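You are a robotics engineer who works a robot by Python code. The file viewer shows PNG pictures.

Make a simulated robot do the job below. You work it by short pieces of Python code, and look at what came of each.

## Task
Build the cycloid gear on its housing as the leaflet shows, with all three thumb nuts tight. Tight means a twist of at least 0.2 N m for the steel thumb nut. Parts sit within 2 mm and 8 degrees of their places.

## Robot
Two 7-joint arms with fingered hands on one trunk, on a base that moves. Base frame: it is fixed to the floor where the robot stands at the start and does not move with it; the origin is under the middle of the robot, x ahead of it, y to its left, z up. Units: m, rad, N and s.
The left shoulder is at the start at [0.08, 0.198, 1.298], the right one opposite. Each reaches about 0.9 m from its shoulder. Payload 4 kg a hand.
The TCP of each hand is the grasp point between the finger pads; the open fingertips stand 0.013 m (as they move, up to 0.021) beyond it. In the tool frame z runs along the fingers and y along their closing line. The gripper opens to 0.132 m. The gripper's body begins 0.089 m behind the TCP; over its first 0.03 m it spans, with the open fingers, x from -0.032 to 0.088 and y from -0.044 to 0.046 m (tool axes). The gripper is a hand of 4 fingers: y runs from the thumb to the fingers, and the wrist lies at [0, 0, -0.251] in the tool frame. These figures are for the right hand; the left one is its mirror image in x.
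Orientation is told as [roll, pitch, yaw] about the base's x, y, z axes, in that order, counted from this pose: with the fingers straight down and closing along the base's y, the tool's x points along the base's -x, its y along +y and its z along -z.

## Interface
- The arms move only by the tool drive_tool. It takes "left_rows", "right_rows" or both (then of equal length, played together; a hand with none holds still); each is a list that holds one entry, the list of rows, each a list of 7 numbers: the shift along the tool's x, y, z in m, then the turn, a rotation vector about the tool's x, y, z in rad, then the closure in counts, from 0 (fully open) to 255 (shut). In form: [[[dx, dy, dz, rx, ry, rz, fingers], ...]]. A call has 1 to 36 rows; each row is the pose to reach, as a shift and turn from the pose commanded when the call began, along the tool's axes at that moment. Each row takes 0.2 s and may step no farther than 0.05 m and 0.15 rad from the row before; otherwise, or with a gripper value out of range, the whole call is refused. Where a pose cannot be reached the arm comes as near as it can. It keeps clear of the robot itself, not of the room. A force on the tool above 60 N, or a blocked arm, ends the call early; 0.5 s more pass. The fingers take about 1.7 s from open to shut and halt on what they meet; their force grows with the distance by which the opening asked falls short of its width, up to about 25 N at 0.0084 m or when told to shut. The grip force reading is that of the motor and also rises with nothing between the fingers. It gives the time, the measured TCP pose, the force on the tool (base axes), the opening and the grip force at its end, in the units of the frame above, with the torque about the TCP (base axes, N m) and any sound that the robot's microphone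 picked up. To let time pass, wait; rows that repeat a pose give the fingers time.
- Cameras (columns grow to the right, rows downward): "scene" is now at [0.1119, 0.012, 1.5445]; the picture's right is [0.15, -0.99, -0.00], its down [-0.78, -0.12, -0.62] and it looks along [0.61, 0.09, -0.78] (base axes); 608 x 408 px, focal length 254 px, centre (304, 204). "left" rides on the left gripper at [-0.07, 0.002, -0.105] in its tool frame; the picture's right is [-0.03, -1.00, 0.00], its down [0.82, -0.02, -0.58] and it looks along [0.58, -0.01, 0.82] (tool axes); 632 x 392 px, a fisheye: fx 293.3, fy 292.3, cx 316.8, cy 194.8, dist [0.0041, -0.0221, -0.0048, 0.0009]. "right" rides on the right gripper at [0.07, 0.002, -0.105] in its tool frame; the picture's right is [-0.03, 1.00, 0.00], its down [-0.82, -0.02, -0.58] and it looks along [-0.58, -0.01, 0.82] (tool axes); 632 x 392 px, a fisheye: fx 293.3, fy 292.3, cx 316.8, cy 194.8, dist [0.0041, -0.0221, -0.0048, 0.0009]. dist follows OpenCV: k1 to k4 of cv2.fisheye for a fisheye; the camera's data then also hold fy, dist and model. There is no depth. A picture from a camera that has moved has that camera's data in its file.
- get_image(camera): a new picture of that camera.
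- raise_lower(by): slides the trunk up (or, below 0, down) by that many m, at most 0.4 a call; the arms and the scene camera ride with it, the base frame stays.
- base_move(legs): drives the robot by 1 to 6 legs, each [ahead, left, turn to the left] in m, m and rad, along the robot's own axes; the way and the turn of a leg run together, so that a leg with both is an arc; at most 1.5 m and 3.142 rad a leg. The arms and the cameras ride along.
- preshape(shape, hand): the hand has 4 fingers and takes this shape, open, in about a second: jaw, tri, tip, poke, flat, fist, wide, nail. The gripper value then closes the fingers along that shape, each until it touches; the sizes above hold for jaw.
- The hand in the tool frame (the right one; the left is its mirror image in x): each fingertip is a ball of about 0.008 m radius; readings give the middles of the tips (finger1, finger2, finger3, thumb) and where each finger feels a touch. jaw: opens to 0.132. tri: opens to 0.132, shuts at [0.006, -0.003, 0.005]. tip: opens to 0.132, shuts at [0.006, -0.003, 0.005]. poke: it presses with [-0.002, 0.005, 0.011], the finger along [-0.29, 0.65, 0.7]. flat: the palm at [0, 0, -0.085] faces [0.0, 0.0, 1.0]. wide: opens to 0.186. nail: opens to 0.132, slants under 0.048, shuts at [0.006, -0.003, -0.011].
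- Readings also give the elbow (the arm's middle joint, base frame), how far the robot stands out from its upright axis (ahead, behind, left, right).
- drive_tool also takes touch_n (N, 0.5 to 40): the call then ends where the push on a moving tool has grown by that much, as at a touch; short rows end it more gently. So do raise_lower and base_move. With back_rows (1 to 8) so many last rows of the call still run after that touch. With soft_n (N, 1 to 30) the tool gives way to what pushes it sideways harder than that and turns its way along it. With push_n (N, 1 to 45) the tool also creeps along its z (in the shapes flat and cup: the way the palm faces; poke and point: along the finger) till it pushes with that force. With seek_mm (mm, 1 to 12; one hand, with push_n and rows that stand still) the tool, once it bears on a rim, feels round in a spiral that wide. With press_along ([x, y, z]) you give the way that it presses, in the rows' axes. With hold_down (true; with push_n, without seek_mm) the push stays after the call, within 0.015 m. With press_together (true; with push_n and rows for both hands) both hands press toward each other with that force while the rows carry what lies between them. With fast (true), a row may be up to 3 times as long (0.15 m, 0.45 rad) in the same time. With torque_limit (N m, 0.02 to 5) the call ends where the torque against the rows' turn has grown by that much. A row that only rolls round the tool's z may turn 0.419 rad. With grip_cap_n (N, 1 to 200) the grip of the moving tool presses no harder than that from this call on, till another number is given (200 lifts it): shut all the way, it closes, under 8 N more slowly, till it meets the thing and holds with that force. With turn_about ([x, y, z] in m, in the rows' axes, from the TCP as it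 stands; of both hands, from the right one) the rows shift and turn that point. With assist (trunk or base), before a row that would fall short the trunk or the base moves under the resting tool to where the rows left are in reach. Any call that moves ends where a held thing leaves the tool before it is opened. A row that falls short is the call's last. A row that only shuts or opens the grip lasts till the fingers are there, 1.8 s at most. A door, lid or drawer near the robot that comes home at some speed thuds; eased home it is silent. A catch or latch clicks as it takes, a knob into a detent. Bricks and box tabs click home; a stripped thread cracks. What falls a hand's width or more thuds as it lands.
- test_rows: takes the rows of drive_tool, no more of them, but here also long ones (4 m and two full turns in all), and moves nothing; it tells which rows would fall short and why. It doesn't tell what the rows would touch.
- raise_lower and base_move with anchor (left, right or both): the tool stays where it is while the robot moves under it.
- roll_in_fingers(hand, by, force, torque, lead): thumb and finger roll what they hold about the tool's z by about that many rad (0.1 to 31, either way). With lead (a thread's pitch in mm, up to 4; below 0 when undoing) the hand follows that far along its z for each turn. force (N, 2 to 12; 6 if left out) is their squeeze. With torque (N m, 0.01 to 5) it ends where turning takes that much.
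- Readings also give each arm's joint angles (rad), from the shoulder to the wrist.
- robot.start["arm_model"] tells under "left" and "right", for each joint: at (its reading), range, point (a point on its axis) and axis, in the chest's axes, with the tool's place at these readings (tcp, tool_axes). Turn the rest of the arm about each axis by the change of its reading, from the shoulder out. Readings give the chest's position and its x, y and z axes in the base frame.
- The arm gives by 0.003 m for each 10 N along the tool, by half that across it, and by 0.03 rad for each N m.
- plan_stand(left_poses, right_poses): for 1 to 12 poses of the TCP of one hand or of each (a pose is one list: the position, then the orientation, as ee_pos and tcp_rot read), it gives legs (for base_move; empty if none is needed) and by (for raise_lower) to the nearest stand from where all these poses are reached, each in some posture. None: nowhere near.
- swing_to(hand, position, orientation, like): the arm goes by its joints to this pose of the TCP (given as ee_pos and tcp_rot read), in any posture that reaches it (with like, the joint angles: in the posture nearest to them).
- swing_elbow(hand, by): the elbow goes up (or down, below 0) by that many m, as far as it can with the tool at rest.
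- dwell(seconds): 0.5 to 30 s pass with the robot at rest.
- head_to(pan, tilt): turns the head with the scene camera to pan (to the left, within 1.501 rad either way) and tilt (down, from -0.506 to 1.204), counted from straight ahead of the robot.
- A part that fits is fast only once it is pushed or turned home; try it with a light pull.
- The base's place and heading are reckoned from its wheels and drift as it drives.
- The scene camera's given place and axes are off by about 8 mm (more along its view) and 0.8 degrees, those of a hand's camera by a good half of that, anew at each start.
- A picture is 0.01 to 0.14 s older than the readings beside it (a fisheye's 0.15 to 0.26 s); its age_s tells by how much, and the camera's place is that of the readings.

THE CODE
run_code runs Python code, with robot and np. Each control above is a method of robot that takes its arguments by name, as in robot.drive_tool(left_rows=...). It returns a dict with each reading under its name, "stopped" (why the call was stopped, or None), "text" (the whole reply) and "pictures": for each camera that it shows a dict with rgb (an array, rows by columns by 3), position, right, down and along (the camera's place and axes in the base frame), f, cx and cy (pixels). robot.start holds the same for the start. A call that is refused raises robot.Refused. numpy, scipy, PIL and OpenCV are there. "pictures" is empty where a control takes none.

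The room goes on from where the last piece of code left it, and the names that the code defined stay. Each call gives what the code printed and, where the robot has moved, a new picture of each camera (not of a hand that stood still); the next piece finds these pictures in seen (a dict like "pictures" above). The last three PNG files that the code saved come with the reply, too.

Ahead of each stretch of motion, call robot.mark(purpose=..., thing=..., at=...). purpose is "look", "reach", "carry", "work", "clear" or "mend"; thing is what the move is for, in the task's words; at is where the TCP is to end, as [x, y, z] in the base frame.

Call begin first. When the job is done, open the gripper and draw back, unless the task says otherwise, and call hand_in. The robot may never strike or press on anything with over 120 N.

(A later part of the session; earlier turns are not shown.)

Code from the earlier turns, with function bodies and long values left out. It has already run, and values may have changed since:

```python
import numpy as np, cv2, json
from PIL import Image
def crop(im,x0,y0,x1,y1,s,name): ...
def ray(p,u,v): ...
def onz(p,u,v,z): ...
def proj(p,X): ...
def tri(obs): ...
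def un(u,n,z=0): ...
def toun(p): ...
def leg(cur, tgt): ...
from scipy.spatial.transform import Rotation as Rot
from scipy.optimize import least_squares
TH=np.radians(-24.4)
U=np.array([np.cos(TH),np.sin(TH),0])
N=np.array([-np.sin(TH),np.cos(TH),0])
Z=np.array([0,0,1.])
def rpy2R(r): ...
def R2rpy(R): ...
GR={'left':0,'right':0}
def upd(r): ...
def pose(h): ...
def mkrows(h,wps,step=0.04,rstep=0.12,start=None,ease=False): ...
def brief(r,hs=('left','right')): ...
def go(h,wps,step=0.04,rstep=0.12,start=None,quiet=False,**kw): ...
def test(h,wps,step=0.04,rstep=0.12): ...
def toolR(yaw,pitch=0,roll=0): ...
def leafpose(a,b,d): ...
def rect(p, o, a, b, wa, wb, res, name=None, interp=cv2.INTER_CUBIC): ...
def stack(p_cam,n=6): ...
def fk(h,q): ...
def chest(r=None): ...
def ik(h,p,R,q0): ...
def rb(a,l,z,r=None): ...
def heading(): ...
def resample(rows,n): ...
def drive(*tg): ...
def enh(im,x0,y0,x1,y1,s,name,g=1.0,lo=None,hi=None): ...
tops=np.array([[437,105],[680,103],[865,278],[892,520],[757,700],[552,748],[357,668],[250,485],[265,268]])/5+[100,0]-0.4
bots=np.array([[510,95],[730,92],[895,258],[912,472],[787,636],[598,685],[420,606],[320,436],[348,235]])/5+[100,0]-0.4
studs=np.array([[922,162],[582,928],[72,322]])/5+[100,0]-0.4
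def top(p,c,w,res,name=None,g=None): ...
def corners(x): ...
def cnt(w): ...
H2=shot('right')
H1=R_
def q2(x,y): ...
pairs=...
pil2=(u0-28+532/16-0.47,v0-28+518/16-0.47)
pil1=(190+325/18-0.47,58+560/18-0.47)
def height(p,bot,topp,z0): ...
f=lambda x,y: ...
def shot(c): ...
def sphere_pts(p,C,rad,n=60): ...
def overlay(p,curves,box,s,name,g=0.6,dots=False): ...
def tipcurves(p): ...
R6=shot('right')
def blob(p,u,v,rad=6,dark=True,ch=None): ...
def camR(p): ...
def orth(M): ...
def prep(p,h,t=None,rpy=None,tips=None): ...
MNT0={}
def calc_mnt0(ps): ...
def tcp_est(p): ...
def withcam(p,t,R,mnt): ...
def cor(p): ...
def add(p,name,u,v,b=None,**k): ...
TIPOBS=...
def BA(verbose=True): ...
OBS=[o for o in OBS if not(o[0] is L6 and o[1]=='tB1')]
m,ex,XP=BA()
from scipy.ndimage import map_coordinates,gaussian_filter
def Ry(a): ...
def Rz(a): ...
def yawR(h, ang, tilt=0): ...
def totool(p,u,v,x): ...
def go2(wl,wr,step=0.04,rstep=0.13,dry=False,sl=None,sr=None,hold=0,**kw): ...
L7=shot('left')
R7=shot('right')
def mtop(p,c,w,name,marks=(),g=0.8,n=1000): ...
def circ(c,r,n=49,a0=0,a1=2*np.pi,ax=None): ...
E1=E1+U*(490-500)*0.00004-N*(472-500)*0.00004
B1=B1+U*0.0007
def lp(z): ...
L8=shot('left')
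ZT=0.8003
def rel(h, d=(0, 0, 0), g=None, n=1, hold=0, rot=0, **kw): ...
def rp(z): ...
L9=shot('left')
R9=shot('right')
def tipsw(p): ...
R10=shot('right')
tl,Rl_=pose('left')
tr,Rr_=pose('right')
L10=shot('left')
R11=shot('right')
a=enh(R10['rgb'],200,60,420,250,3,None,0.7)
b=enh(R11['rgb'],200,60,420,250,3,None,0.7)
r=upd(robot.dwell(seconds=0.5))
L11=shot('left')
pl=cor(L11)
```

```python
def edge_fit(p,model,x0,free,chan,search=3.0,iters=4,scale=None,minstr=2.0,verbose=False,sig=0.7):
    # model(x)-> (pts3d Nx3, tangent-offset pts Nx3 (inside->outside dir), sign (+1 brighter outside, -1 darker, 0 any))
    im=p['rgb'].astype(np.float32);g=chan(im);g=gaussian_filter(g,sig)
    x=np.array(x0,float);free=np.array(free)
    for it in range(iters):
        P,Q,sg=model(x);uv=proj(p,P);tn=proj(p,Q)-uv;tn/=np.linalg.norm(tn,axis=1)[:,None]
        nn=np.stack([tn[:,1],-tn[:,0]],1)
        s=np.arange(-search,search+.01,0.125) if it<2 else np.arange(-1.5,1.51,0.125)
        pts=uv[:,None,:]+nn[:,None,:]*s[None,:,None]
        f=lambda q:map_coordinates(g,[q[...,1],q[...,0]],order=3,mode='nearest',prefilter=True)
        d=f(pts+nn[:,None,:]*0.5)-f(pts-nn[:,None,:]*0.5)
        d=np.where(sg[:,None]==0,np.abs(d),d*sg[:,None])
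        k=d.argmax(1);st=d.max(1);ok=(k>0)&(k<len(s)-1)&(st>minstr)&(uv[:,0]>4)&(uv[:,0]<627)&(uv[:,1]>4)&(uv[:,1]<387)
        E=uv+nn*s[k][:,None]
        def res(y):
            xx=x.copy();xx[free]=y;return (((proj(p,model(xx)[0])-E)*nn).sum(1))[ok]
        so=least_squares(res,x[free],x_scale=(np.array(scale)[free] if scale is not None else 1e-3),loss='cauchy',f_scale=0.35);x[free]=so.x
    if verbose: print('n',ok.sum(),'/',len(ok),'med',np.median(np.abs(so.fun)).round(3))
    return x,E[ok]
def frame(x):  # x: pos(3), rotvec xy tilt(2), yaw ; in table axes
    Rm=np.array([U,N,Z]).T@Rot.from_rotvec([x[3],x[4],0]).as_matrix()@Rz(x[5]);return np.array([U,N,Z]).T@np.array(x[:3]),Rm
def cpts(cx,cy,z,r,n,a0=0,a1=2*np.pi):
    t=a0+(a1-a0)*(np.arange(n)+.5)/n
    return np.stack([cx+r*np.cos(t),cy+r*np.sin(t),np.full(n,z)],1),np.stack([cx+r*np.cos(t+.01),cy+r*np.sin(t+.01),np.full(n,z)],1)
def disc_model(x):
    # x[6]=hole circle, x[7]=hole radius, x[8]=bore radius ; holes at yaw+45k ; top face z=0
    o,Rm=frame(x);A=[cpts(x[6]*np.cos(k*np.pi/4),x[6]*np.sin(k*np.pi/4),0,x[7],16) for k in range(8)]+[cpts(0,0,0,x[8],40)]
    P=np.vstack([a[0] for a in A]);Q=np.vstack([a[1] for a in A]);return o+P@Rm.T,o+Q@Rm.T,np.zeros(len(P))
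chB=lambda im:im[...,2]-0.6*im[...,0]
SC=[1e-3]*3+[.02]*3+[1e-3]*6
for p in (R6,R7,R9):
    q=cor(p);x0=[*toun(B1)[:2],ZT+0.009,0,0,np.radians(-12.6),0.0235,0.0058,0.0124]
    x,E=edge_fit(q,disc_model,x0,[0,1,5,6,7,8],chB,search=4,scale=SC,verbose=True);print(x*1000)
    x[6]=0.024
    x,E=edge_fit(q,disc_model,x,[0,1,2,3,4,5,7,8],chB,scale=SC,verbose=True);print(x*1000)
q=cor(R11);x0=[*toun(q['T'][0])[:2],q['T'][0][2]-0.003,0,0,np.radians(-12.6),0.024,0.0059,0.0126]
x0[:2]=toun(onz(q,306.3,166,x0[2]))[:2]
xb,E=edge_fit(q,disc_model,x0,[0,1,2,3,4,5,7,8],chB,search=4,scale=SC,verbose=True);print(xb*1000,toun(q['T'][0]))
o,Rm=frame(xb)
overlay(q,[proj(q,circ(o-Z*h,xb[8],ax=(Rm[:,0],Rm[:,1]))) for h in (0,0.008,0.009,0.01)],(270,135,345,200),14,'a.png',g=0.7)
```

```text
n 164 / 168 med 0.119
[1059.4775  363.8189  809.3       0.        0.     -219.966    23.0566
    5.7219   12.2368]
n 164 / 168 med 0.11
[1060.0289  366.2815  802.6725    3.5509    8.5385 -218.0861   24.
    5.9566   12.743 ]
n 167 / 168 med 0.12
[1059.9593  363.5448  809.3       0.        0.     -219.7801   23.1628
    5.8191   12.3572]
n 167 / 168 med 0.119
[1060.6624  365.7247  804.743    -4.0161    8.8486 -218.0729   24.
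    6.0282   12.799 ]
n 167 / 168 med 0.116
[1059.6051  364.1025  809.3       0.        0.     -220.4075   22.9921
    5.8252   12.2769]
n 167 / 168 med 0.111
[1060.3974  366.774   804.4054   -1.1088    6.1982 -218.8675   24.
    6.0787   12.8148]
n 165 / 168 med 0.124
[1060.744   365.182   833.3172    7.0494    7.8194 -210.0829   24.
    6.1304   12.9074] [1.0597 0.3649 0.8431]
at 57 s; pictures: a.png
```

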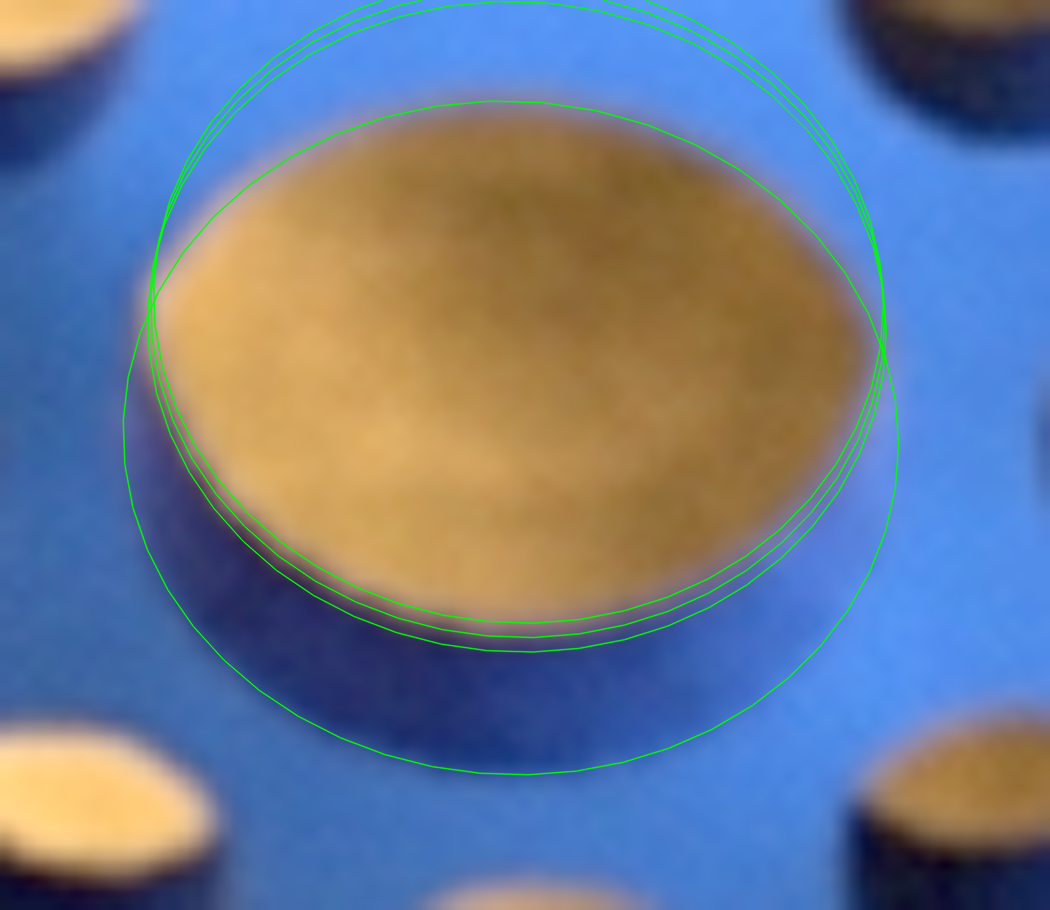

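```python
E2=E1+U*0.0082-N*0.0013
FARN={'left':np.array([0.018,0,-0.011]),'right':np.array([-0.018,0,-0.011])}
RL=yawR('left',176.5,14)
def lp(z): return np.r_[E2[:2],z]-RL@FARN['left']
def go(h,wps,step=0.04,rstep=0.12,start=None,quiet=False,hold=0,**kw):
    rows=mkrows(h,wps,step,rstep,start);rows+=[rows[-1]]*hold
    r=upd(robot.drive_tool(**{h+'_rows':[rows]},**kw)); GR[h]=rows[-1][6]
    if not quiet: brief(r,(h,))
    return r
r=go('left',[(lp(ZT+0.026),RL,None,0.01),(lp(ZT+0.0145),RL,None,0.005)],start=pl['T'],rstep=0.07,hold=1)
L12=shot('left');pl=cor(L12);print(toun(pl['T'][0]+pl['T'][1]@FARN['left']),toun(E2),L12['tips'])
def tipsw(p): return [p['T'][0]+p['T'][1]@x for x in p['tips']]
tw=tipsw(pl);mid=(tw[1]+tw[2])/2
mtop(pl,E2,0.06,'a.png',[circ(E2,0.012),E2,np.array([np.r_[tw[1][:2],E2[2]],np.r_[tw[2][:2],E2[2]]])]+tw)
```

```text
t 58.7 stopped None
  left pos [0.7465, 0.0011, 0.8092] un [0.6794 0.3094 0.8092] rot [-0.002, -0.251, -0.484] F [-1.0, 0.5, -0.4] T [0.01, 0.0, -0.01] w 0.0361 gf 0.1
  > right_touch: [[0.017, 0.0366, 0.0048], [-0.0161, 0.0353, 0.0058], [-0.0158, -0.0362, 0.0043], [0.0182, -0.0377, 0.0048]]
  > left joints allow a turn about the tool's z of: [5.236, -0.873]
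[0.6594 0.3114 0.8149] [0.6598 0.3105 0.8093] [[-0.0179  0.026  -0.0109]
 [ 0.0183  0.0262 -0.0116]
 [ 0.018  -0.0266 -0.0104]
 [-0.0177 -0.0263 -0.0109]]
at 59 s; pictures: scene, left, a.png
```

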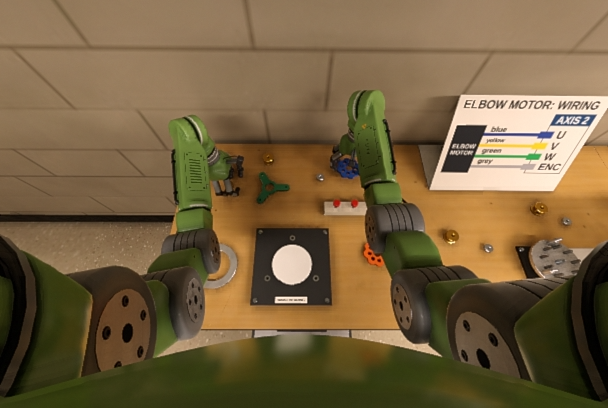

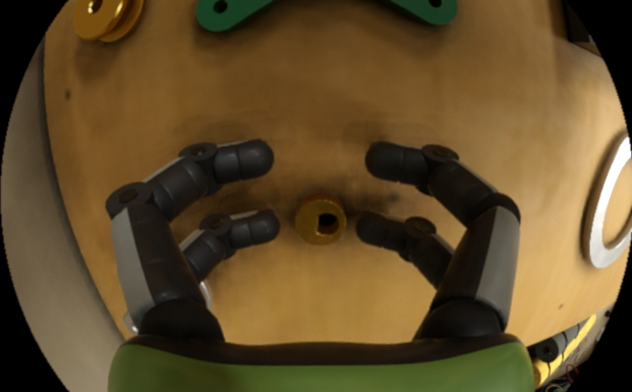

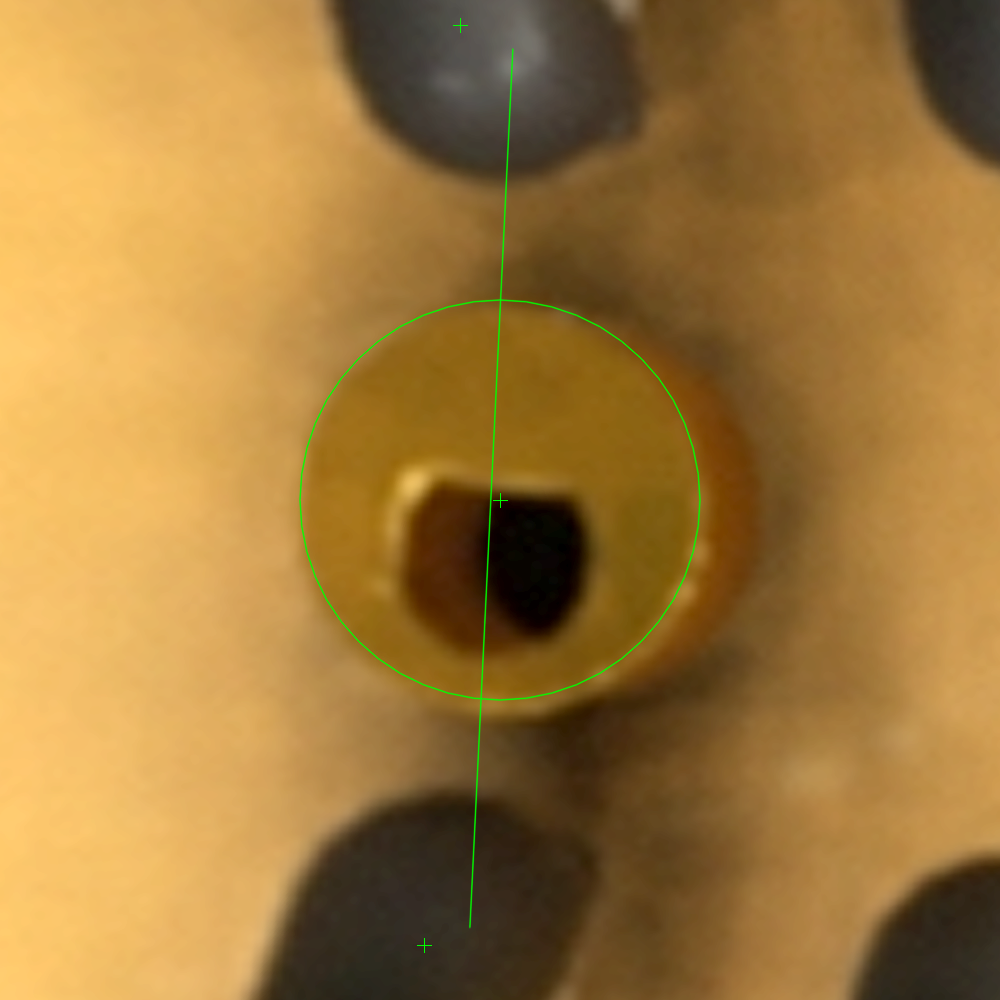

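```python
def down(h): return [float(x) for x in pose(h)[1].T@(-Z)]
r=rel('left',(0.0005,-0.0012,-0.003),n=2,hold=3,push_n=3,press_along=down('left'))
print(r['left_fingertips'])
r=rel('left',(0,0,0),g=255,grip_cap_n=6,push_n=3,press_along=down('left'),hold=1)
print(r['left_fingertips'])
L13=shot('left');enh(L13['rgb'],240,150,400,270,7,'a.png',0.7)
```

```text
t 60.2 stopped None
  left pos [0.7466, -0.0004, 0.8026] un [0.6801 0.3081 0.8026] rot [0.0, -0.247, -0.487] F [1.5, 0.0, 4.4] T [0.0, 0.07, -0.02] w 0.0367 gf 0.1
  > left_mean force: [0.49, -0.34, 2.3]
  > left_touch: [-, [0.0226, 0.022, -0.0031], [0.0225, -0.0209, -0.0027], -]
  > right_mean force: [0.06, -0.21, -0.54]
  > right_touch: [[0.0176, 0.0375, 0.0051], [-0.0164, 0.035, 0.006], [-0.0158, -0.0359, 0.0054], [0.0171, -0.0376, 0.0054]]
  > left joints allow a turn about the tool's z of: [5.236, -0.873]
[[-0.0179, 0.026, -0.0109], [0.0183, 0.0262, -0.0116], [0.018, -0.0266, -0.0104], [-0.0177, -0.0263, -0.0109]]
t 65.9 stopped None
  left pos [0.747, 0.0008, 0.8028] un [0.68   0.3093 0.8028] rot [-0.002, -0.247, -0.486] F [-0.5, -0.8, 0.0] T [-0.01, -0.02, -0.04] w 0.0081 gf 5.5
  > left_mean force: [0.25, -0.4, -0.41]
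  > left_touch: [-, [0.0184, 0.0119, -0.0124], [0.0195, -0.0128, -0.0108], -]
  > right_mean force: [0.01, -0.01, -0.34]
  > right_touch: [[0.0173, 0.037, 0.0047], [-0.0156, 0.0344, 0.0053], [-0.0164, -0.0356, 0.0048], [0.0174, -0.0382, 0.0048]]
  > left joints allow a turn about the tool's z of: [5.236, -0.873]
[[-0.0184, 0.004, -0.0118], [0.0179, 0.0175, -0.0119], [0.0187, -0.019, -0.0118], [-0.0178, -0.0079, -0.0114]]
at 67 s; pictures: scene, left, a.png
```

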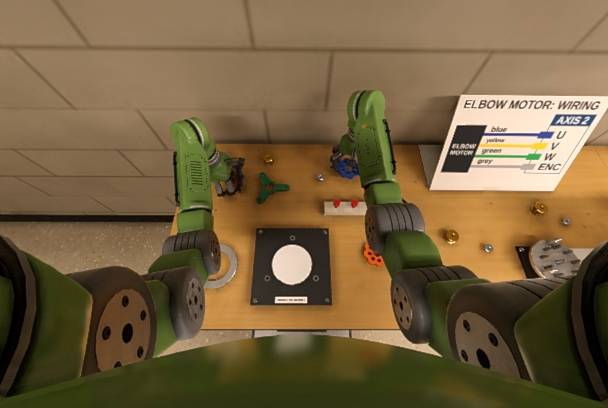

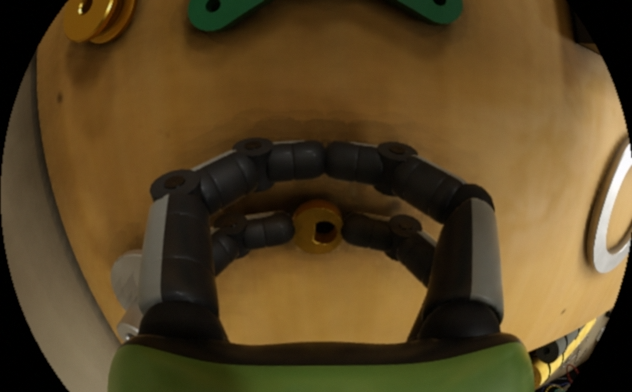

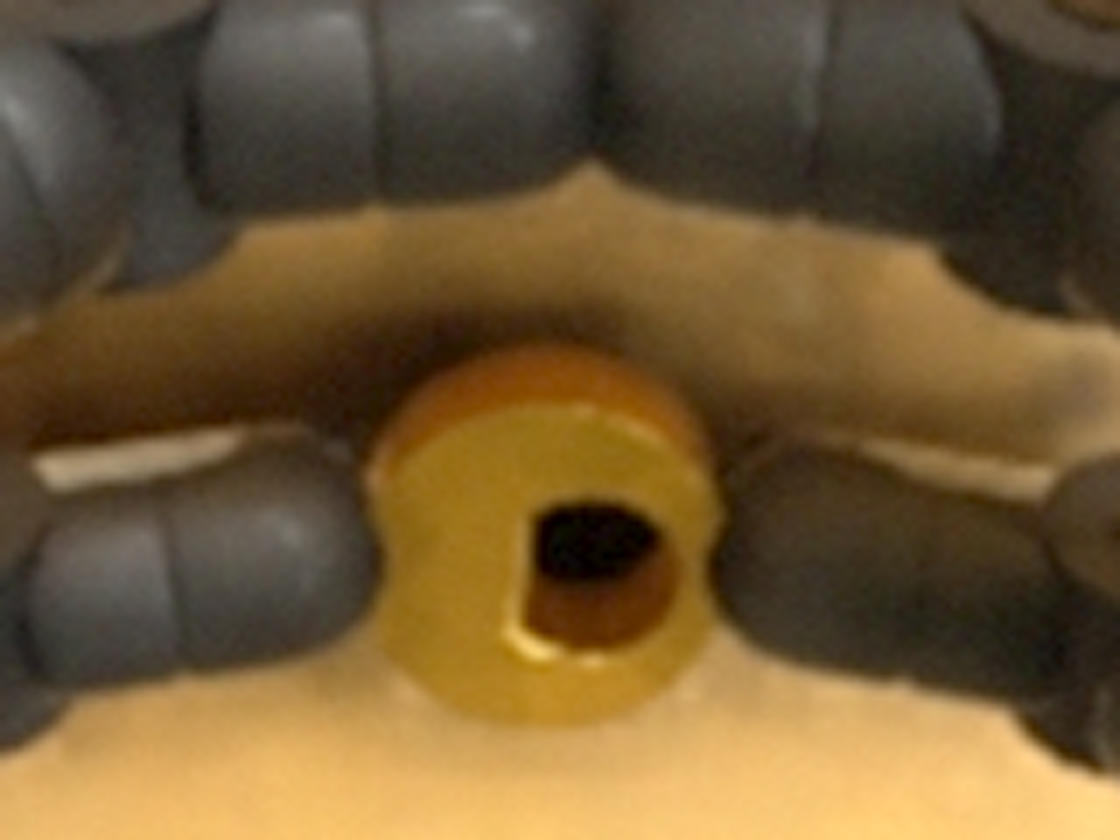

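```python
robot.mark(purpose="carry",thing="brass eccentric and blue disc",at=list(un(1.62,0.05,0.90)))
r=rel('left',(0,0,0.018),n=3,hold=1)
print(r['left_fingertips'])
L14=shot('left');a=enh(L13['rgb'],280,185,360,265,8,None,0.7);b=enh(L14['rgb'],280,185,360,265,8,None,0.7);Image.fromarray(np.hstack([a,b])).save('a.png')
```

```text
t 68.2 stopped None
  left pos [0.7461, -0.0007, 0.8193] un [0.6798 0.3076 0.8193] rot [0.0, -0.247, -0.486] F [0.0, -0.1, 0.0] T [0.0, -0.02, 0.01] w 0.0081 gf 6.3
  > left_touch: [-, [0.018, 0.0118, -0.0121], [0.019, -0.0131, -0.0124], -]
  > right_touch: [[0.0172, 0.0366, 0.0056], [-0.016, 0.035, 0.0059], [-0.0158, -0.0362, 0.0051], [0.0172, -0.0379, 0.005]]
  > left joints allow a turn about the tool's z of: [5.236, -0.873]
[[-0.0184, 0.004, -0.0118], [0.0179, 0.0175, -0.0119], [0.0187, -0.019, -0.0118], [-0.0178, -0.0079, -0.0114]]
at 69 s; pictures: scene, left, a.png
```

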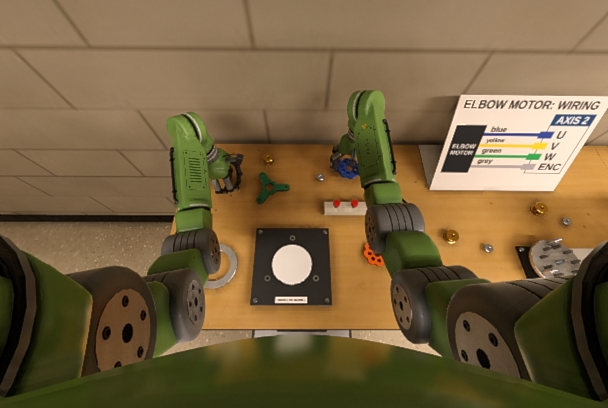

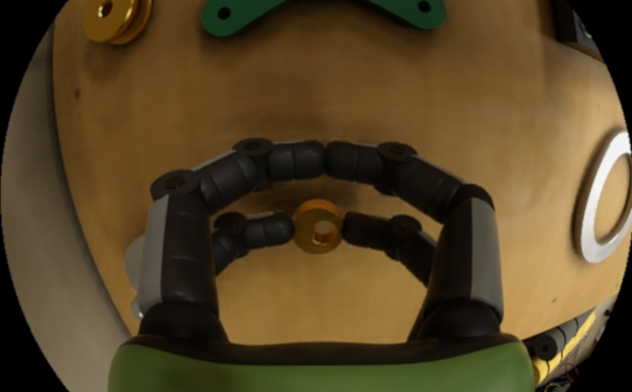

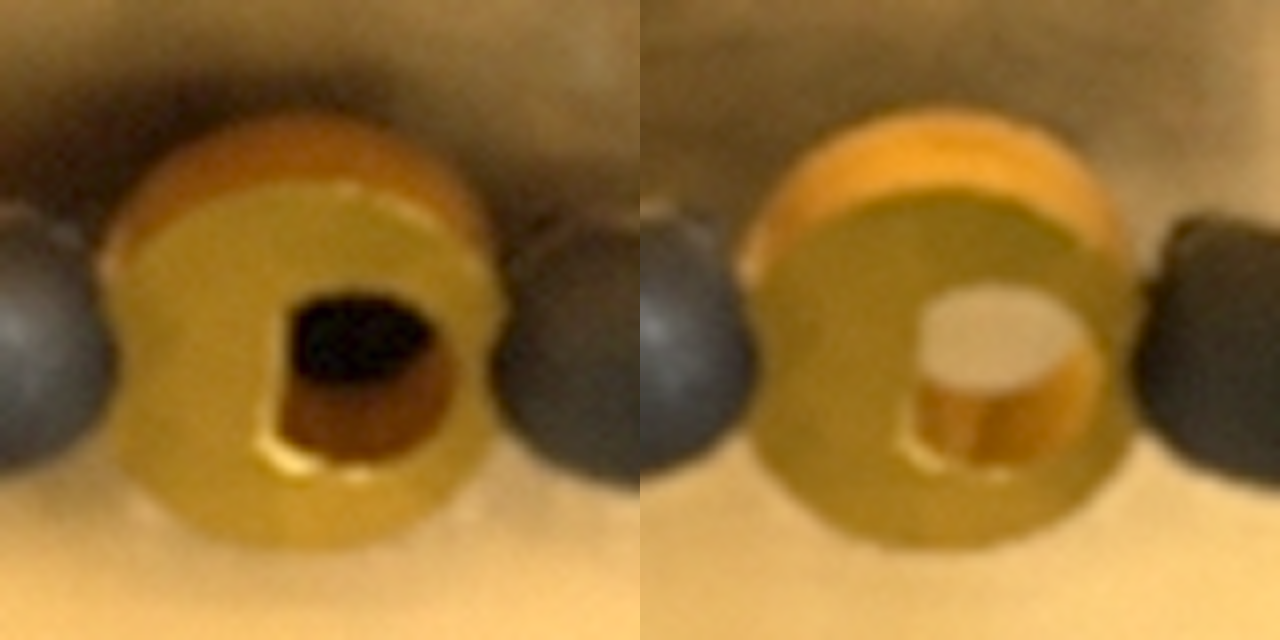

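```python
def angnow(): return np.degrees(heading()-TH)
tl,Rl_=pose('left');tr,Rr_=pose('right')
RLc=yawR('left',angnow()+35.8,14);RRc=yawR('right',angnow()-55)
wl=[(tl+Z*0.04+U*0.01,None,None),(tl+Z*0.08+U*0.07-N*0.02,yawR('left',165,14),None),(rb(0.452,0.0,0.925)-RLc@FARN['left'],RLc,None)]
wr=[(tr+Z*0.04,None,None),(tr+Z*0.08+U*0.03-N*0.04,yawR('right',70),None),(rb(0.35,-0.33,0.925),RRc,None)]
go2(wl,wr,step=0.035,dry=True)
```

```text
12 every row is in reach
left fingertips at the last pose, as now bent (base frame): [[0.937, -0.196, 0.934], [0.943, -0.159, 0.926], [0.907, -0.166, 0.926], [0.925, -0.199, 0.934]]
right fingertips at the last pose, as now bent (base frame): [[1.158, -0.356, 0.92], [1.194, -0.352, 0.92], [1.208, -0.43, 0.92], [1.173, -0.439, 0.92]]
at 71 s; pictures: scene
```

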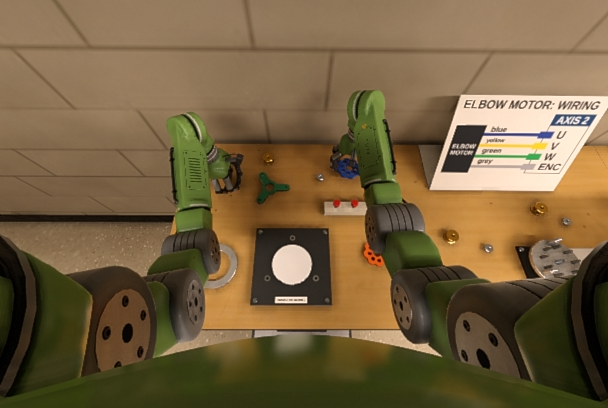

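```python
r=go2(wl,wr,step=0.035)
r=drive((1.30,-0.34,np.radians(-35)))
L15=shot('left');R15=shot('right')
```

```text
t 76.7 stopped None
  left pos [0.9283, -0.1825, 0.9203] un [0.9208 0.2173 0.9203] rot [0.0, -0.244, -1.372] F [-1.4, 1.1, -0.4] T [0.01, 0.01, 0.01] w 0.0081 gf 5.6
  right pos [1.184, -0.396, 0.9253] un [1.2418 0.1285 0.9253] rot [0.002, -0.004, 0.188] F [-0.1, 0.5, -1.0] T [-0.01, 0.02, -0.03] w 0.0662 gf 15.2
  > left_touch: [-, [0.0181, 0.0113, -0.0125], [0.0187, -0.0129, -0.0114], -]
  > right_touch: [[0.0166, 0.0364, 0.0051], [-0.0159, 0.0351, 0.0045], [-0.0157, -0.0361, 0.0049], [0.0172, -0.0386, 0.0039]]
  > left joints allow a turn about the tool's z of: [4.712, -1.571]
  > right joints allow a turn about the tool's z of: [2.094, 0.0]
base [ 1.3    -0.3408  0.    ] -0.5969359893082802
t 80.3 stopped None
  left pos [1.427, -0.627, 0.9201] un [1.5586 0.0185 0.9201] rot [0.0, -0.243, -1.97] F [0.3, 0.2, -0.7] T [0.0, 0.0, 0.0] w 0.0081 gf 6.0
  right pos [1.5172, -0.9473, 0.9258] un [ 1.773  -0.2359  0.9258] rot [0.003, -0.002, -0.408] F [0.0, 0.6, 0.0] T [0.0, 0.04, 0.02] w 0.0662 gf 14.8
  > left_touch: [-, [0.0184, 0.0124, -0.0115], [0.0187, -0.013, -0.0124], -]
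  > right_touch: [[0.0164, 0.0374, 0.0043], [-0.0159, 0.0349, 0.0056], [-0.0159, -0.0364, 0.0054], [0.0167, -0.0379, 0.0052]]
at 81 s; pictures: scene, right, left
```

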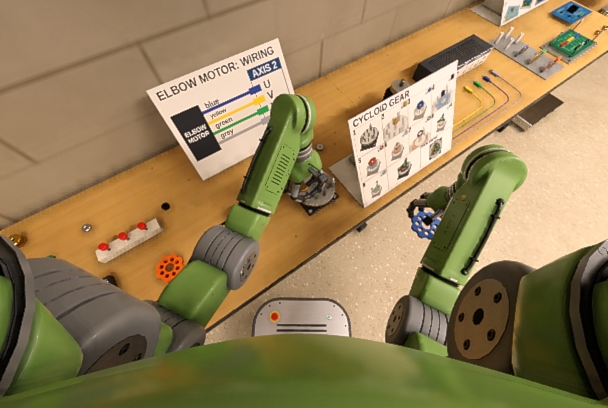

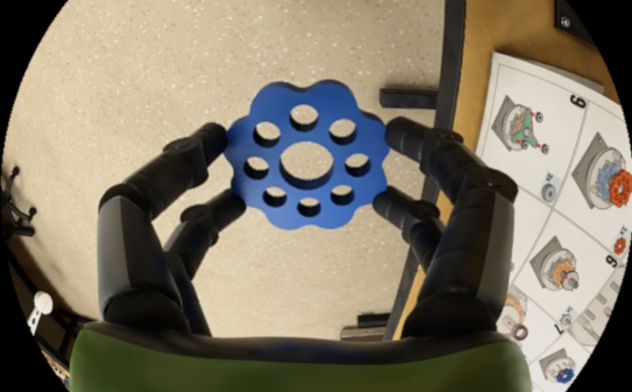

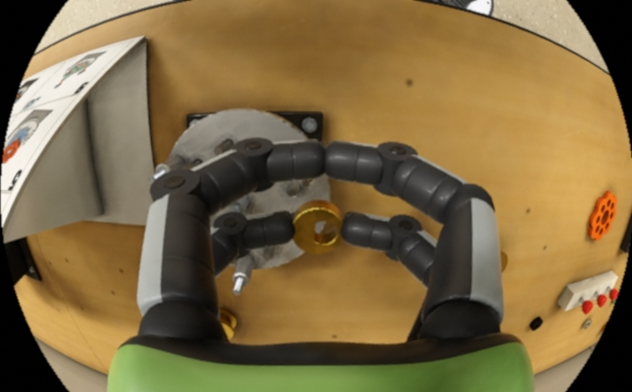

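```python
OBS=[o for o in OBS if not(o[1][0]=='b' and o[0] is R6)]
for p in (R6,R7,R9):
    q=cor(p);x0=[*toun(B1)[:2],ZT+0.009,0,0,np.radians(-12.6),0.023,0.0058,0.0123]
    x,E=edge_fit(q,disc_model,x0,[0,1,2,3,4,5,7,8],chB,search=4,scale=SC);o,Rm=frame(x)
    for i,k in enumerate([2,1,0,7,6,5,4,3]): add(p,'b%d'%i,*proj(q,o+Rm@np.array([np.cos(k*np.pi/4),np.sin(k*np.pi/4),0])*0.023)[0])
for p in (L7,L8,L10,L12,L14):
    for n in ('tB3',):
        uv=proj(cor(p),np.r_[XP[n][:2],ZT])[0];b=blob(p,*uv,5);print(n,uv,b);add(p,n,*b)
for p in (L11,):
    for n in ('tB1','tB3'):
        uv=proj(cor(p),np.r_[XP[n][:2],ZT])[0];b=blob(p,*uv,5);print(n,uv,b);add(p,n,*b)
TIPOBS+=[(L11,0,170+428/5-.4,120+193/5-.4),(L11,3,170+1083/5-.4,120+207/5-.4),(L11,1,170+466/5-.4,120+543/5-.4),(L11,2,170+1013/5-.4,120+545/5-.4)]
import inspect
_ls=least_squares
def BA(verbose=True):
    shots=[];
    for o in OBS:
        if not any(o[0] is s for s in shots): shots.append(o[0])
    names=sorted(set(o[1] for o in OBS));E=[tcp_est(s) for s in shots]
    X0=np.array([tri([(cor(o[0]),o[2],o[3]) for o in OBS if o[1]==n])[0] for n in names])
    si=[[i for i,s in enumerate(shots) if s is o[0]][0] for o in OBS];ni=[names.index(o[1]) for o in OBS]
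    def unpack(x):
        m={h:(MNT0[h][0]+x[6*i:6*i+3],MNT0[h][1]@Rot.from_rotvec(x[6*i+3:6*i+6]).as_matrix()) for i,h in enumerate(('left','right'))}
        return m,x[12:15],x[15:15+6*len(shots)].reshape(-1,6),x[15+6*len(shots):].reshape(-1,3)
    def f(x,split=False):
        m,ex,D,X=unpack(x);cams=[withcam(s,e[0]+d[:3],Rot.from_rotvec(d[3:]).as_matrix()@e[1],m[s['hand']]) for s,e,d in zip(shots,E,D)]
        a=np.array([proj(cams[i],X[j])[0]-o[2:4] for o,i,j in zip(OBS,si,ni)])
        b=np.array([proj(withcam(p,np.zeros(3),np.eye(3),m[p['hand']]),p['tips'][k]+[0,-np.sign(p['tips'][k][1])*ex[1],ex[2]*(p['tips'][k][2]>0)])[0]-[u,v] for p,k,u,v in TIPOBS])
        c=np.array([X[j,2]-ex[0] for j,n in enumerate(names) if n[0]=='t']+[X[j,2]-ex[0]-0.009 for j,n in enumerate(names) if n[0]=='b'])
        if split: return a,b,c
        return np.r_[a.ravel()/0.4,b.ravel()/1.2,c/0.0003,x[0:3]/0.004,x[6:9]/0.004,x[3:6]/0.007,x[9:12]/0.007,(D/[.0005,.0005,.0005,.0015,.0015,.0015]).ravel(),(ex[1]-.0015)/.0015,(ex[2]-.001)/.001,(ex[0]-0.8003)/0.0005]
    x0=np.r_[np.zeros(12),ZT,0.002,0.001,np.zeros(6*len(shots)),X0.ravel()]
    s=least_squares(f,x0,x_scale=0.001,loss='soft_l1',f_scale=2,max_nfev=30)
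    m,ex,D,X=unpack(s.x);C=np.linalg.inv(s.jac.T@s.jac);sd=np.sqrt(np.diag(C))
    if verbose:
        print('left',s.x[:6],sd[:6]);print('right',s.x[6:12],sd[6:12]);print('ex',ex,sd[12:15]);a,b,c=f(s.x,True)
        print('rms',a.std(),'bad',[(o[1],np.round(e,1)) for o,e in zip(OBS,a) if np.abs(e).max()>1]);print(b.round(1).tolist());print((D*1000).round(1))
    return m,ex,dict(zip(names,X))
m,ex,XP=BA()
for k in XP:
    if k[0]!='b': print(k,toun(XP[k]))
print(np.linalg.norm(XP['b0']-XP['b4'])/2,np.linalg.norm(XP['b2']-XP['b6'])/2)
```

```text
tB3 [102.2231  77.6439] (104.25106238304238, 80.13780120205385)
tB3 [89.312  78.7592] (90.71058186373912, 79.66346581148098)
tB3 [112.3513  83.1543] (114.54778707758001, 83.98196756383422)
tB3 [64.2537 93.9529] (67.24361117681632, 94.45170936536313)
tB3 [72.9485 93.4807] (76.66888610999396, 93.6479272184379)
tB1 [452.2624 226.4683] (449.8052109734532, 225.69111483084615)
tB3 [109.2154  83.7327] (111.7882739042854, 83.87163464022652)
left [-0.004   0.0018 -0.0071 -0.0035  0.0045  0.0019] [0.0006 0.0006 0.0007 0.0026 0.0034 0.0028]
right [-0.0015  0.0042 -0.0061 -0.001   0.0074  0.003 ] [0.0006 0.0007 0.0009 0.0032 0.003  0.0024]
ex [0.7994 0.0005 0.0007] [0.0006 0.0003 0.0005]
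rms 0.13629427853994278 bad []
[[-0.5, 0.6], [1.0, 0.2], [0.2, 0.3], [0.4, 0.0], [-0.8, 0.6], [0.9, 0.9], [0.4, -1.0], [-1.1, -2.3], [-0.5, -1.1], [-1.4, 1.3], [-0.8, -0.7], [-0.1, -0.4], [0.8, 0.8], [-2.4, 1.1], [-0.2, -0.2], [0.2, -1.1]]
[[-0.7  0.7  0.2  0.8  0.5  1.3]
 [ 0.   0.1 -0.2  0.   0.1 -0.5]
 [-0.  -0.2  0.4 -0.6 -0.1  0.3]
 [ 0.2 -0.2  0.2 -0.2 -0.4 -0.3]
 [-0.1  0.5 -0.2  0.8  0.6 -0.6]
 [-0.2  0.  -0.1 -0.2  0.1  0.4]
 [ 0.4 -0.1  0.4  0.  -0.2 -0.1]
 [-0.   0.4 -0.2  0.1  0.1 -0.1]
 [-0.1 -0.4 -0.   0.  -0.   0. ]
 [ 0.7 -0.5  0.1 -0.1 -0.3 -1.1]
 [-0.1 -0.4 -0.4 -0.4  0.4 -0.3]
 [ 0.1 -0.   0.  -0.  -0.  -0.1]
 [ 0.  -0.   0.  -0.  -0.  -0. ]
 [ 0.1  0.3  0.3  0.4 -0.3  0.2]
 [-0.1 -0.1  0.2  0.  -0.1  1.5]]
hpin0 [1.6582 0.0515 0.8679]
hpin120 [1.5944 0.086  0.8704]
hpin160 [1.5762 0.0641 0.8701]
hpin200 [1.577  0.0355 0.8721]
hpin320 [1.648  0.0241 0.8716]
hstud210 [1.5684 0.022  0.8909]
hstud90 [1.6154 0.1056 0.8896]
tA1 [1.3136 0.077  0.7991]
tA2 [1.2559 0.1298 0.7994]
tA3 [1.5298 0.2557 0.7993]
tB1 [0.626  0.2172 0.7994]
tB2 [0.6669 0.2721 0.7993]
tB3 [0.7414 0.4596 0.7993]
0.023580471656901376 0.023586231036607078
at 81 s; pictures: none, as the robot has not moved
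```

```python
MNT=m;ZT=0.7998
# housing from H1,H2 by hand-picked points
q1,q2_=cor(H1),cor(H2)
def hpts(x):
    c=np.array([x[0],x[1]]);yaw=x[2]
    P=lambda r,a,z:un(c[0]+r*np.cos(yaw+np.radians(a)),c[1]+r*np.sin(yaw+np.radians(a)),z)
    return P
angs=[280,240,200,160,120,80,40,0,320]
def f(x):
    P=hpts(x);res=[]
    for a,t,b in zip(angs,tops,bots): res+=list(proj(q1,P(x[3],a,x[4]))[0]-t)+list(0.5*(proj(q1,P(x[3],a,x[5]))[0]-b))
    for a,t in zip([210,90,330],studs): res+=list(proj(q1,P(x[6],a,x[7]))[0]-t)
    res+=list(proj(q1,P(0,0,x[8]))[0]-pil1)+list(proj(q2_,P(0,0,x[8]))[0]-pil2)
    for k,(a,b) in pairs.items():
        res+=list(proj(q2_,P(x[6],int(k[4:]),x[7]) if k[0]=='s' else P(x[3],int(k[3:]),x[4]))[0]-b)
    return np.array(res)
s=least_squares(f,[1.616,0.05,0.01,0.042,0.87,0.85,0.055,0.89,0.872],x_scale=1e-3,loss='soft_l1');print(s.x,np.abs(s.fun).mean());HX=s.x
chP=lambda im:im[...,2]-0.55*im[...,0]
def plate_model(x):
    P,Q=cpts(x[0],x[1],x[2],x[3],120);T=np.array([U,N,Z]);return P@T,Q@T,np.zeros(len(P))
for q in (q1,q2_):
    x,E=edge_fit(q,plate_model,[HX[0],HX[1],HX[5],0.065],[0,1,3],chP,scale=SC,verbose=True);print(x)
pl=cor(L15)
x,E=edge_fit(pl,plate_model,[*toun(onz(pl,249,186,HX[5]))[:2],HX[5],x[3]],[0,1],chP,search=6,scale=SC,verbose=True);print(x)
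print(toun(onz(pl,237,291,HX[7])),toun(onz(pl,155,173,HX[7])))
overlay(pl,[E],(140,90,360,310),5,'a.png',dots=True)
```

```text
[1.616  0.0505 0.0145 0.0418 0.8694 0.8474 0.0554 0.8892 0.8713] 0.42908315669457175
n 82 / 120 med 0.239
[1.6155 0.0507 0.8474 0.0653]
n 81 / 120 med 0.239
[1.6162 0.0501 0.8474 0.0655]
n 19 / 120 med 0.454
[1.6057 0.0476 0.8474 0.0655]
[1.6106 0.1128 0.8892] [1.6588 0.0265 0.8892]
at 81 s; pictures: a.png
```

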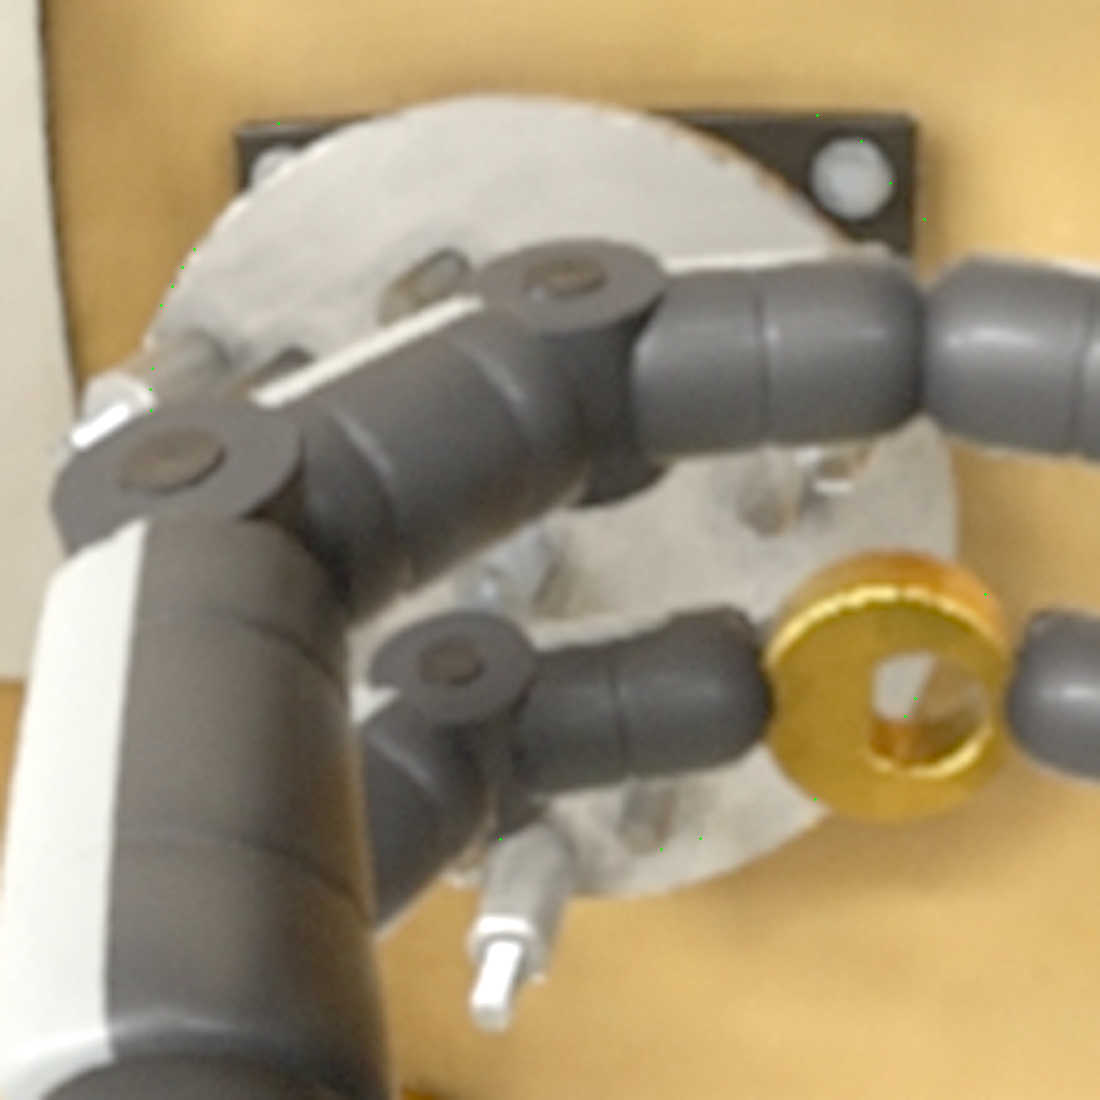

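```python
def housing_marks(c,yaw):
    P=lambda r,a,z:un(c[0]+r*np.cos(yaw+np.radians(a)),c[1]+r*np.sin(yaw+np.radians(a)),z)
    return [circ(P(0,0,HX[5]),0.0654,97)]+[circ(P(HX[3],a,HX[4]),0.0025,17) for a in angs]+[circ(P(HX[6],a,HX[7]),0.002,17) for a in (90,210,330)]+[circ(P(0,0,HX[8]),0.0018,17)]
x,E=edge_fit(pl,plate_model,[1.611,0.057,HX[5],0.0654],[0,1],chP,search=4,scale=SC,verbose=True);print(x)
a=toun(onz(pl,140+240/5-.4,90+120/5-.4,ZT+0.003));b=toun(onz(pl,140+910/5-.4,90+111/5-.4,ZT+0.003));print(a,b,np.degrees(np.arctan2(*(a-b)[1::-1])))
s90=toun(onz(pl,140+490/5-.4,90+1012/5-.4,HX[7]));print(s90,np.degrees(np.arctan2(*(s90[:2]-x[:2])[::-1])))
HC=x[:2].copy();HY=np.radians(0.8)
overlay(pl,[proj(pl,c) for c in housing_marks(HC,HY)],(140,90,360,310),5,'a.png')
enh(L15['rgb'],285,192,351,260,15,'b.png',0.8)
```

```text
n 72 / 120 med 0.398
[1.6116 0.0575 0.8474 0.0654]
[ 1.6718 -0.0007  0.8028] [ 1.5548 -0.0034  0.8028] 1.2792897343690226
[1.6103 0.1138 0.8892] 91.30550742475184
at 81 s; pictures: a.png, b.png
```

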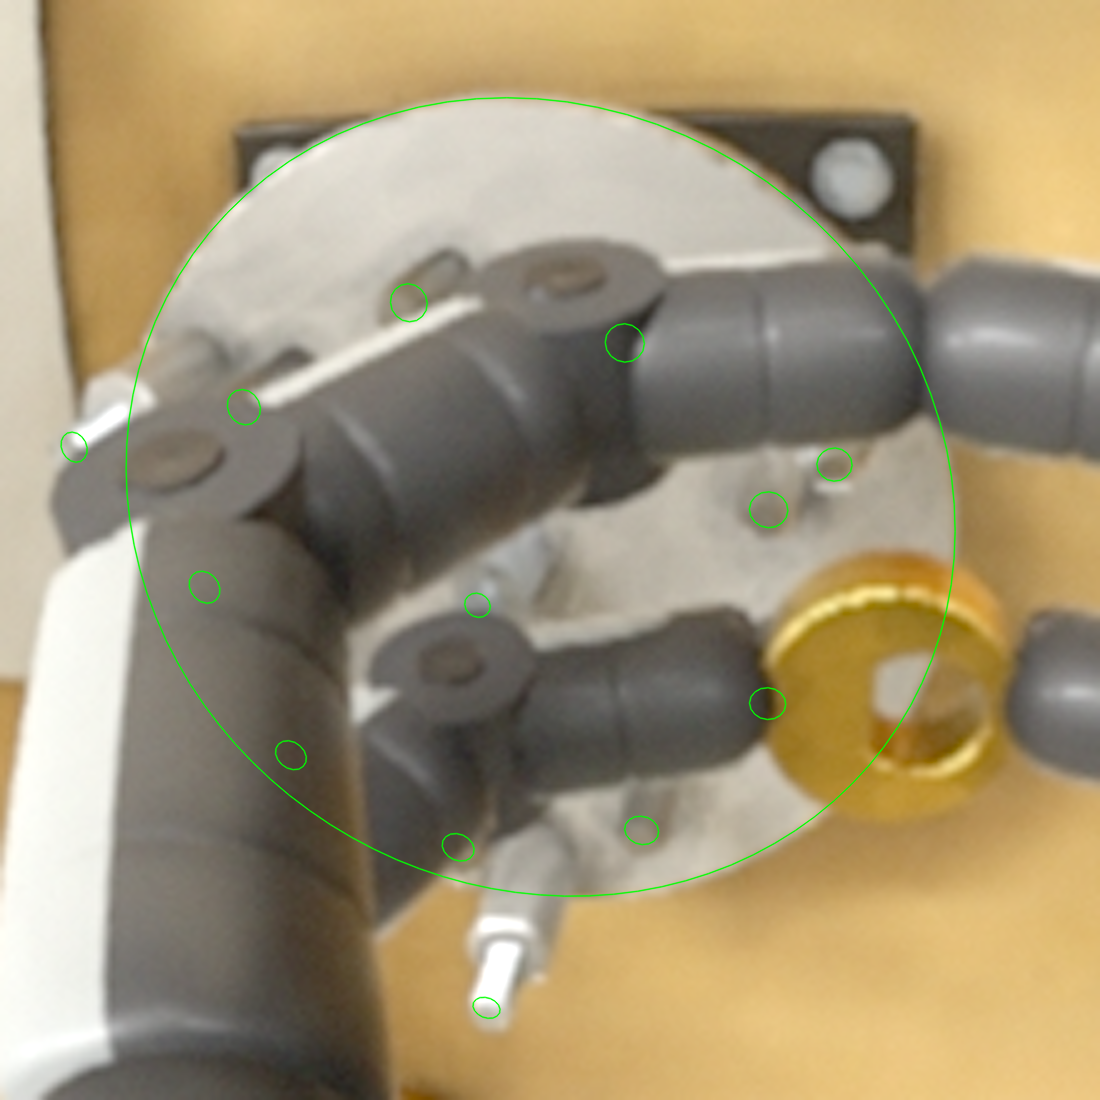

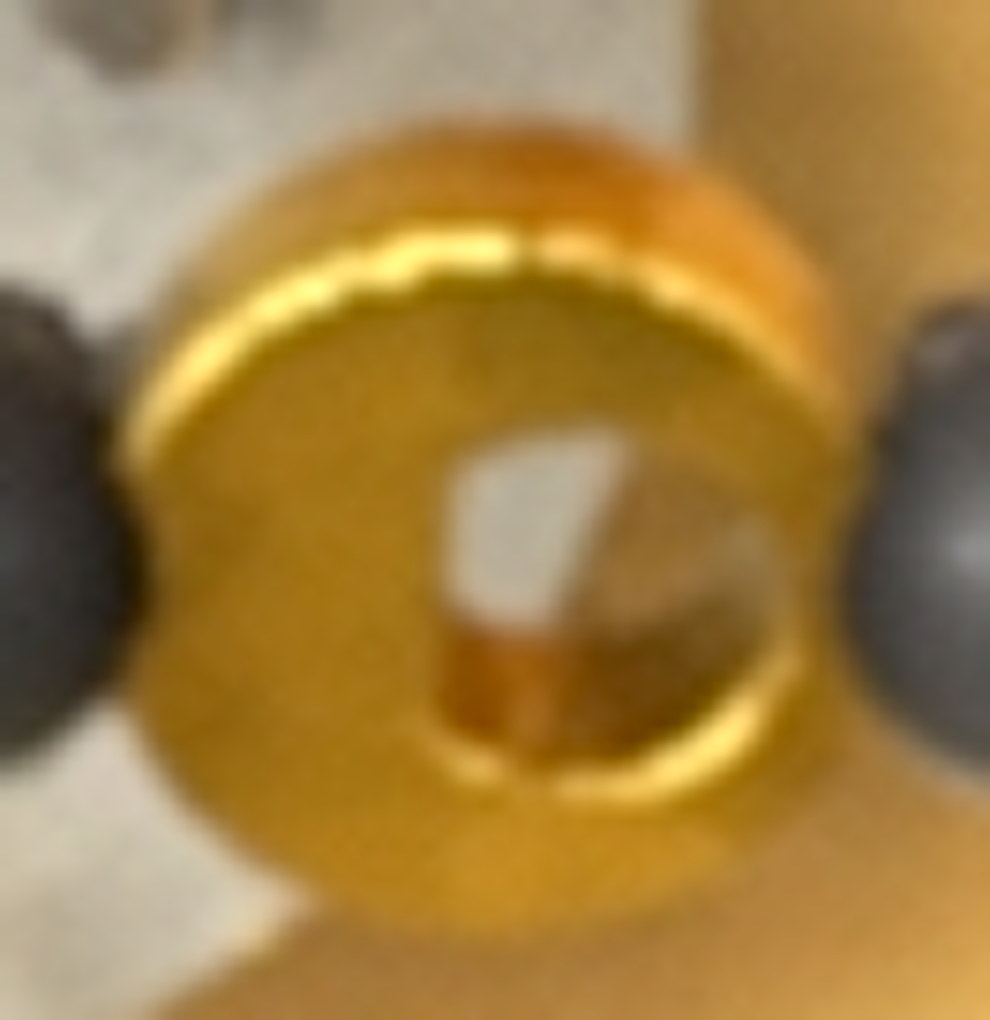

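```python
EH=0.009;ECH=0.0007
def ecc_curves(o,Rm,e=0.003,rh=0.0055,fl=0.0041,sgn=1):
    ax=(Rm[:,0],Rm[:,1]);z=Rm[:,2];hc=o-sgn*e*Rm[:,0]
    a0=np.arccos(fl/rh)
    def D(c): q=circ(c,rh,40,a0,2*np.pi-a0,ax);return np.vstack([q,q[:1]])
    return [circ(o-z*ECH,0.012,60,ax=ax),circ(o-z*(EH-ECH),0.012,60,ax=ax),D(hc-z*ECH),D(hc-z*(EH-ECH))]
q=cor(L13)
c0=toun(onz(q,280+305/8-.44,185+365/8-.44,ZT+EH-ECH));print(c0)
def show_ecc(p,o,Rm,box=(285,192,351,260),s=12,**k): return overlay(p,[proj(p,c) for c in ecc_curves(o,Rm,**k)],box,s,None,g=0.8)
o,Rm=frame([c0[0],c0[1],ZT+EH,0,0,np.radians(86.5)])
t,R=q['T'];ot,Rt=R.T@(o-t),R.T@Rm;print(ot,Rt)
t,R=pl['T']
Image.fromarray(np.hstack([show_ecc(q,o,Rm),show_ecc(pl,t+R@ot,R@Rt)])).save('a.png')
a=top(q,o-Z*ECH,0.03,0.00004,None,g=0.8);b=top(pl,t+R@ot-Z*ECH,0.03,0.00004,None,g=0.8);Image.fromarray(np.hstack([a,b])).save('b.png')
print(np.degrees(np.arctan2((R@Rt)[:,0]@N,(R@Rt)[:,0]@U)))
```

```text
[0.6585 0.311  0.8081]
[ 0.0192 -0.0001 -0.0118] [[-0.0004  0.9697 -0.2445]
 [ 1.     -0.0001 -0.002 ]
 [-0.002  -0.2445 -0.9696]]
1.5382561731618904
at 81 s; pictures: a.png, b.png
```

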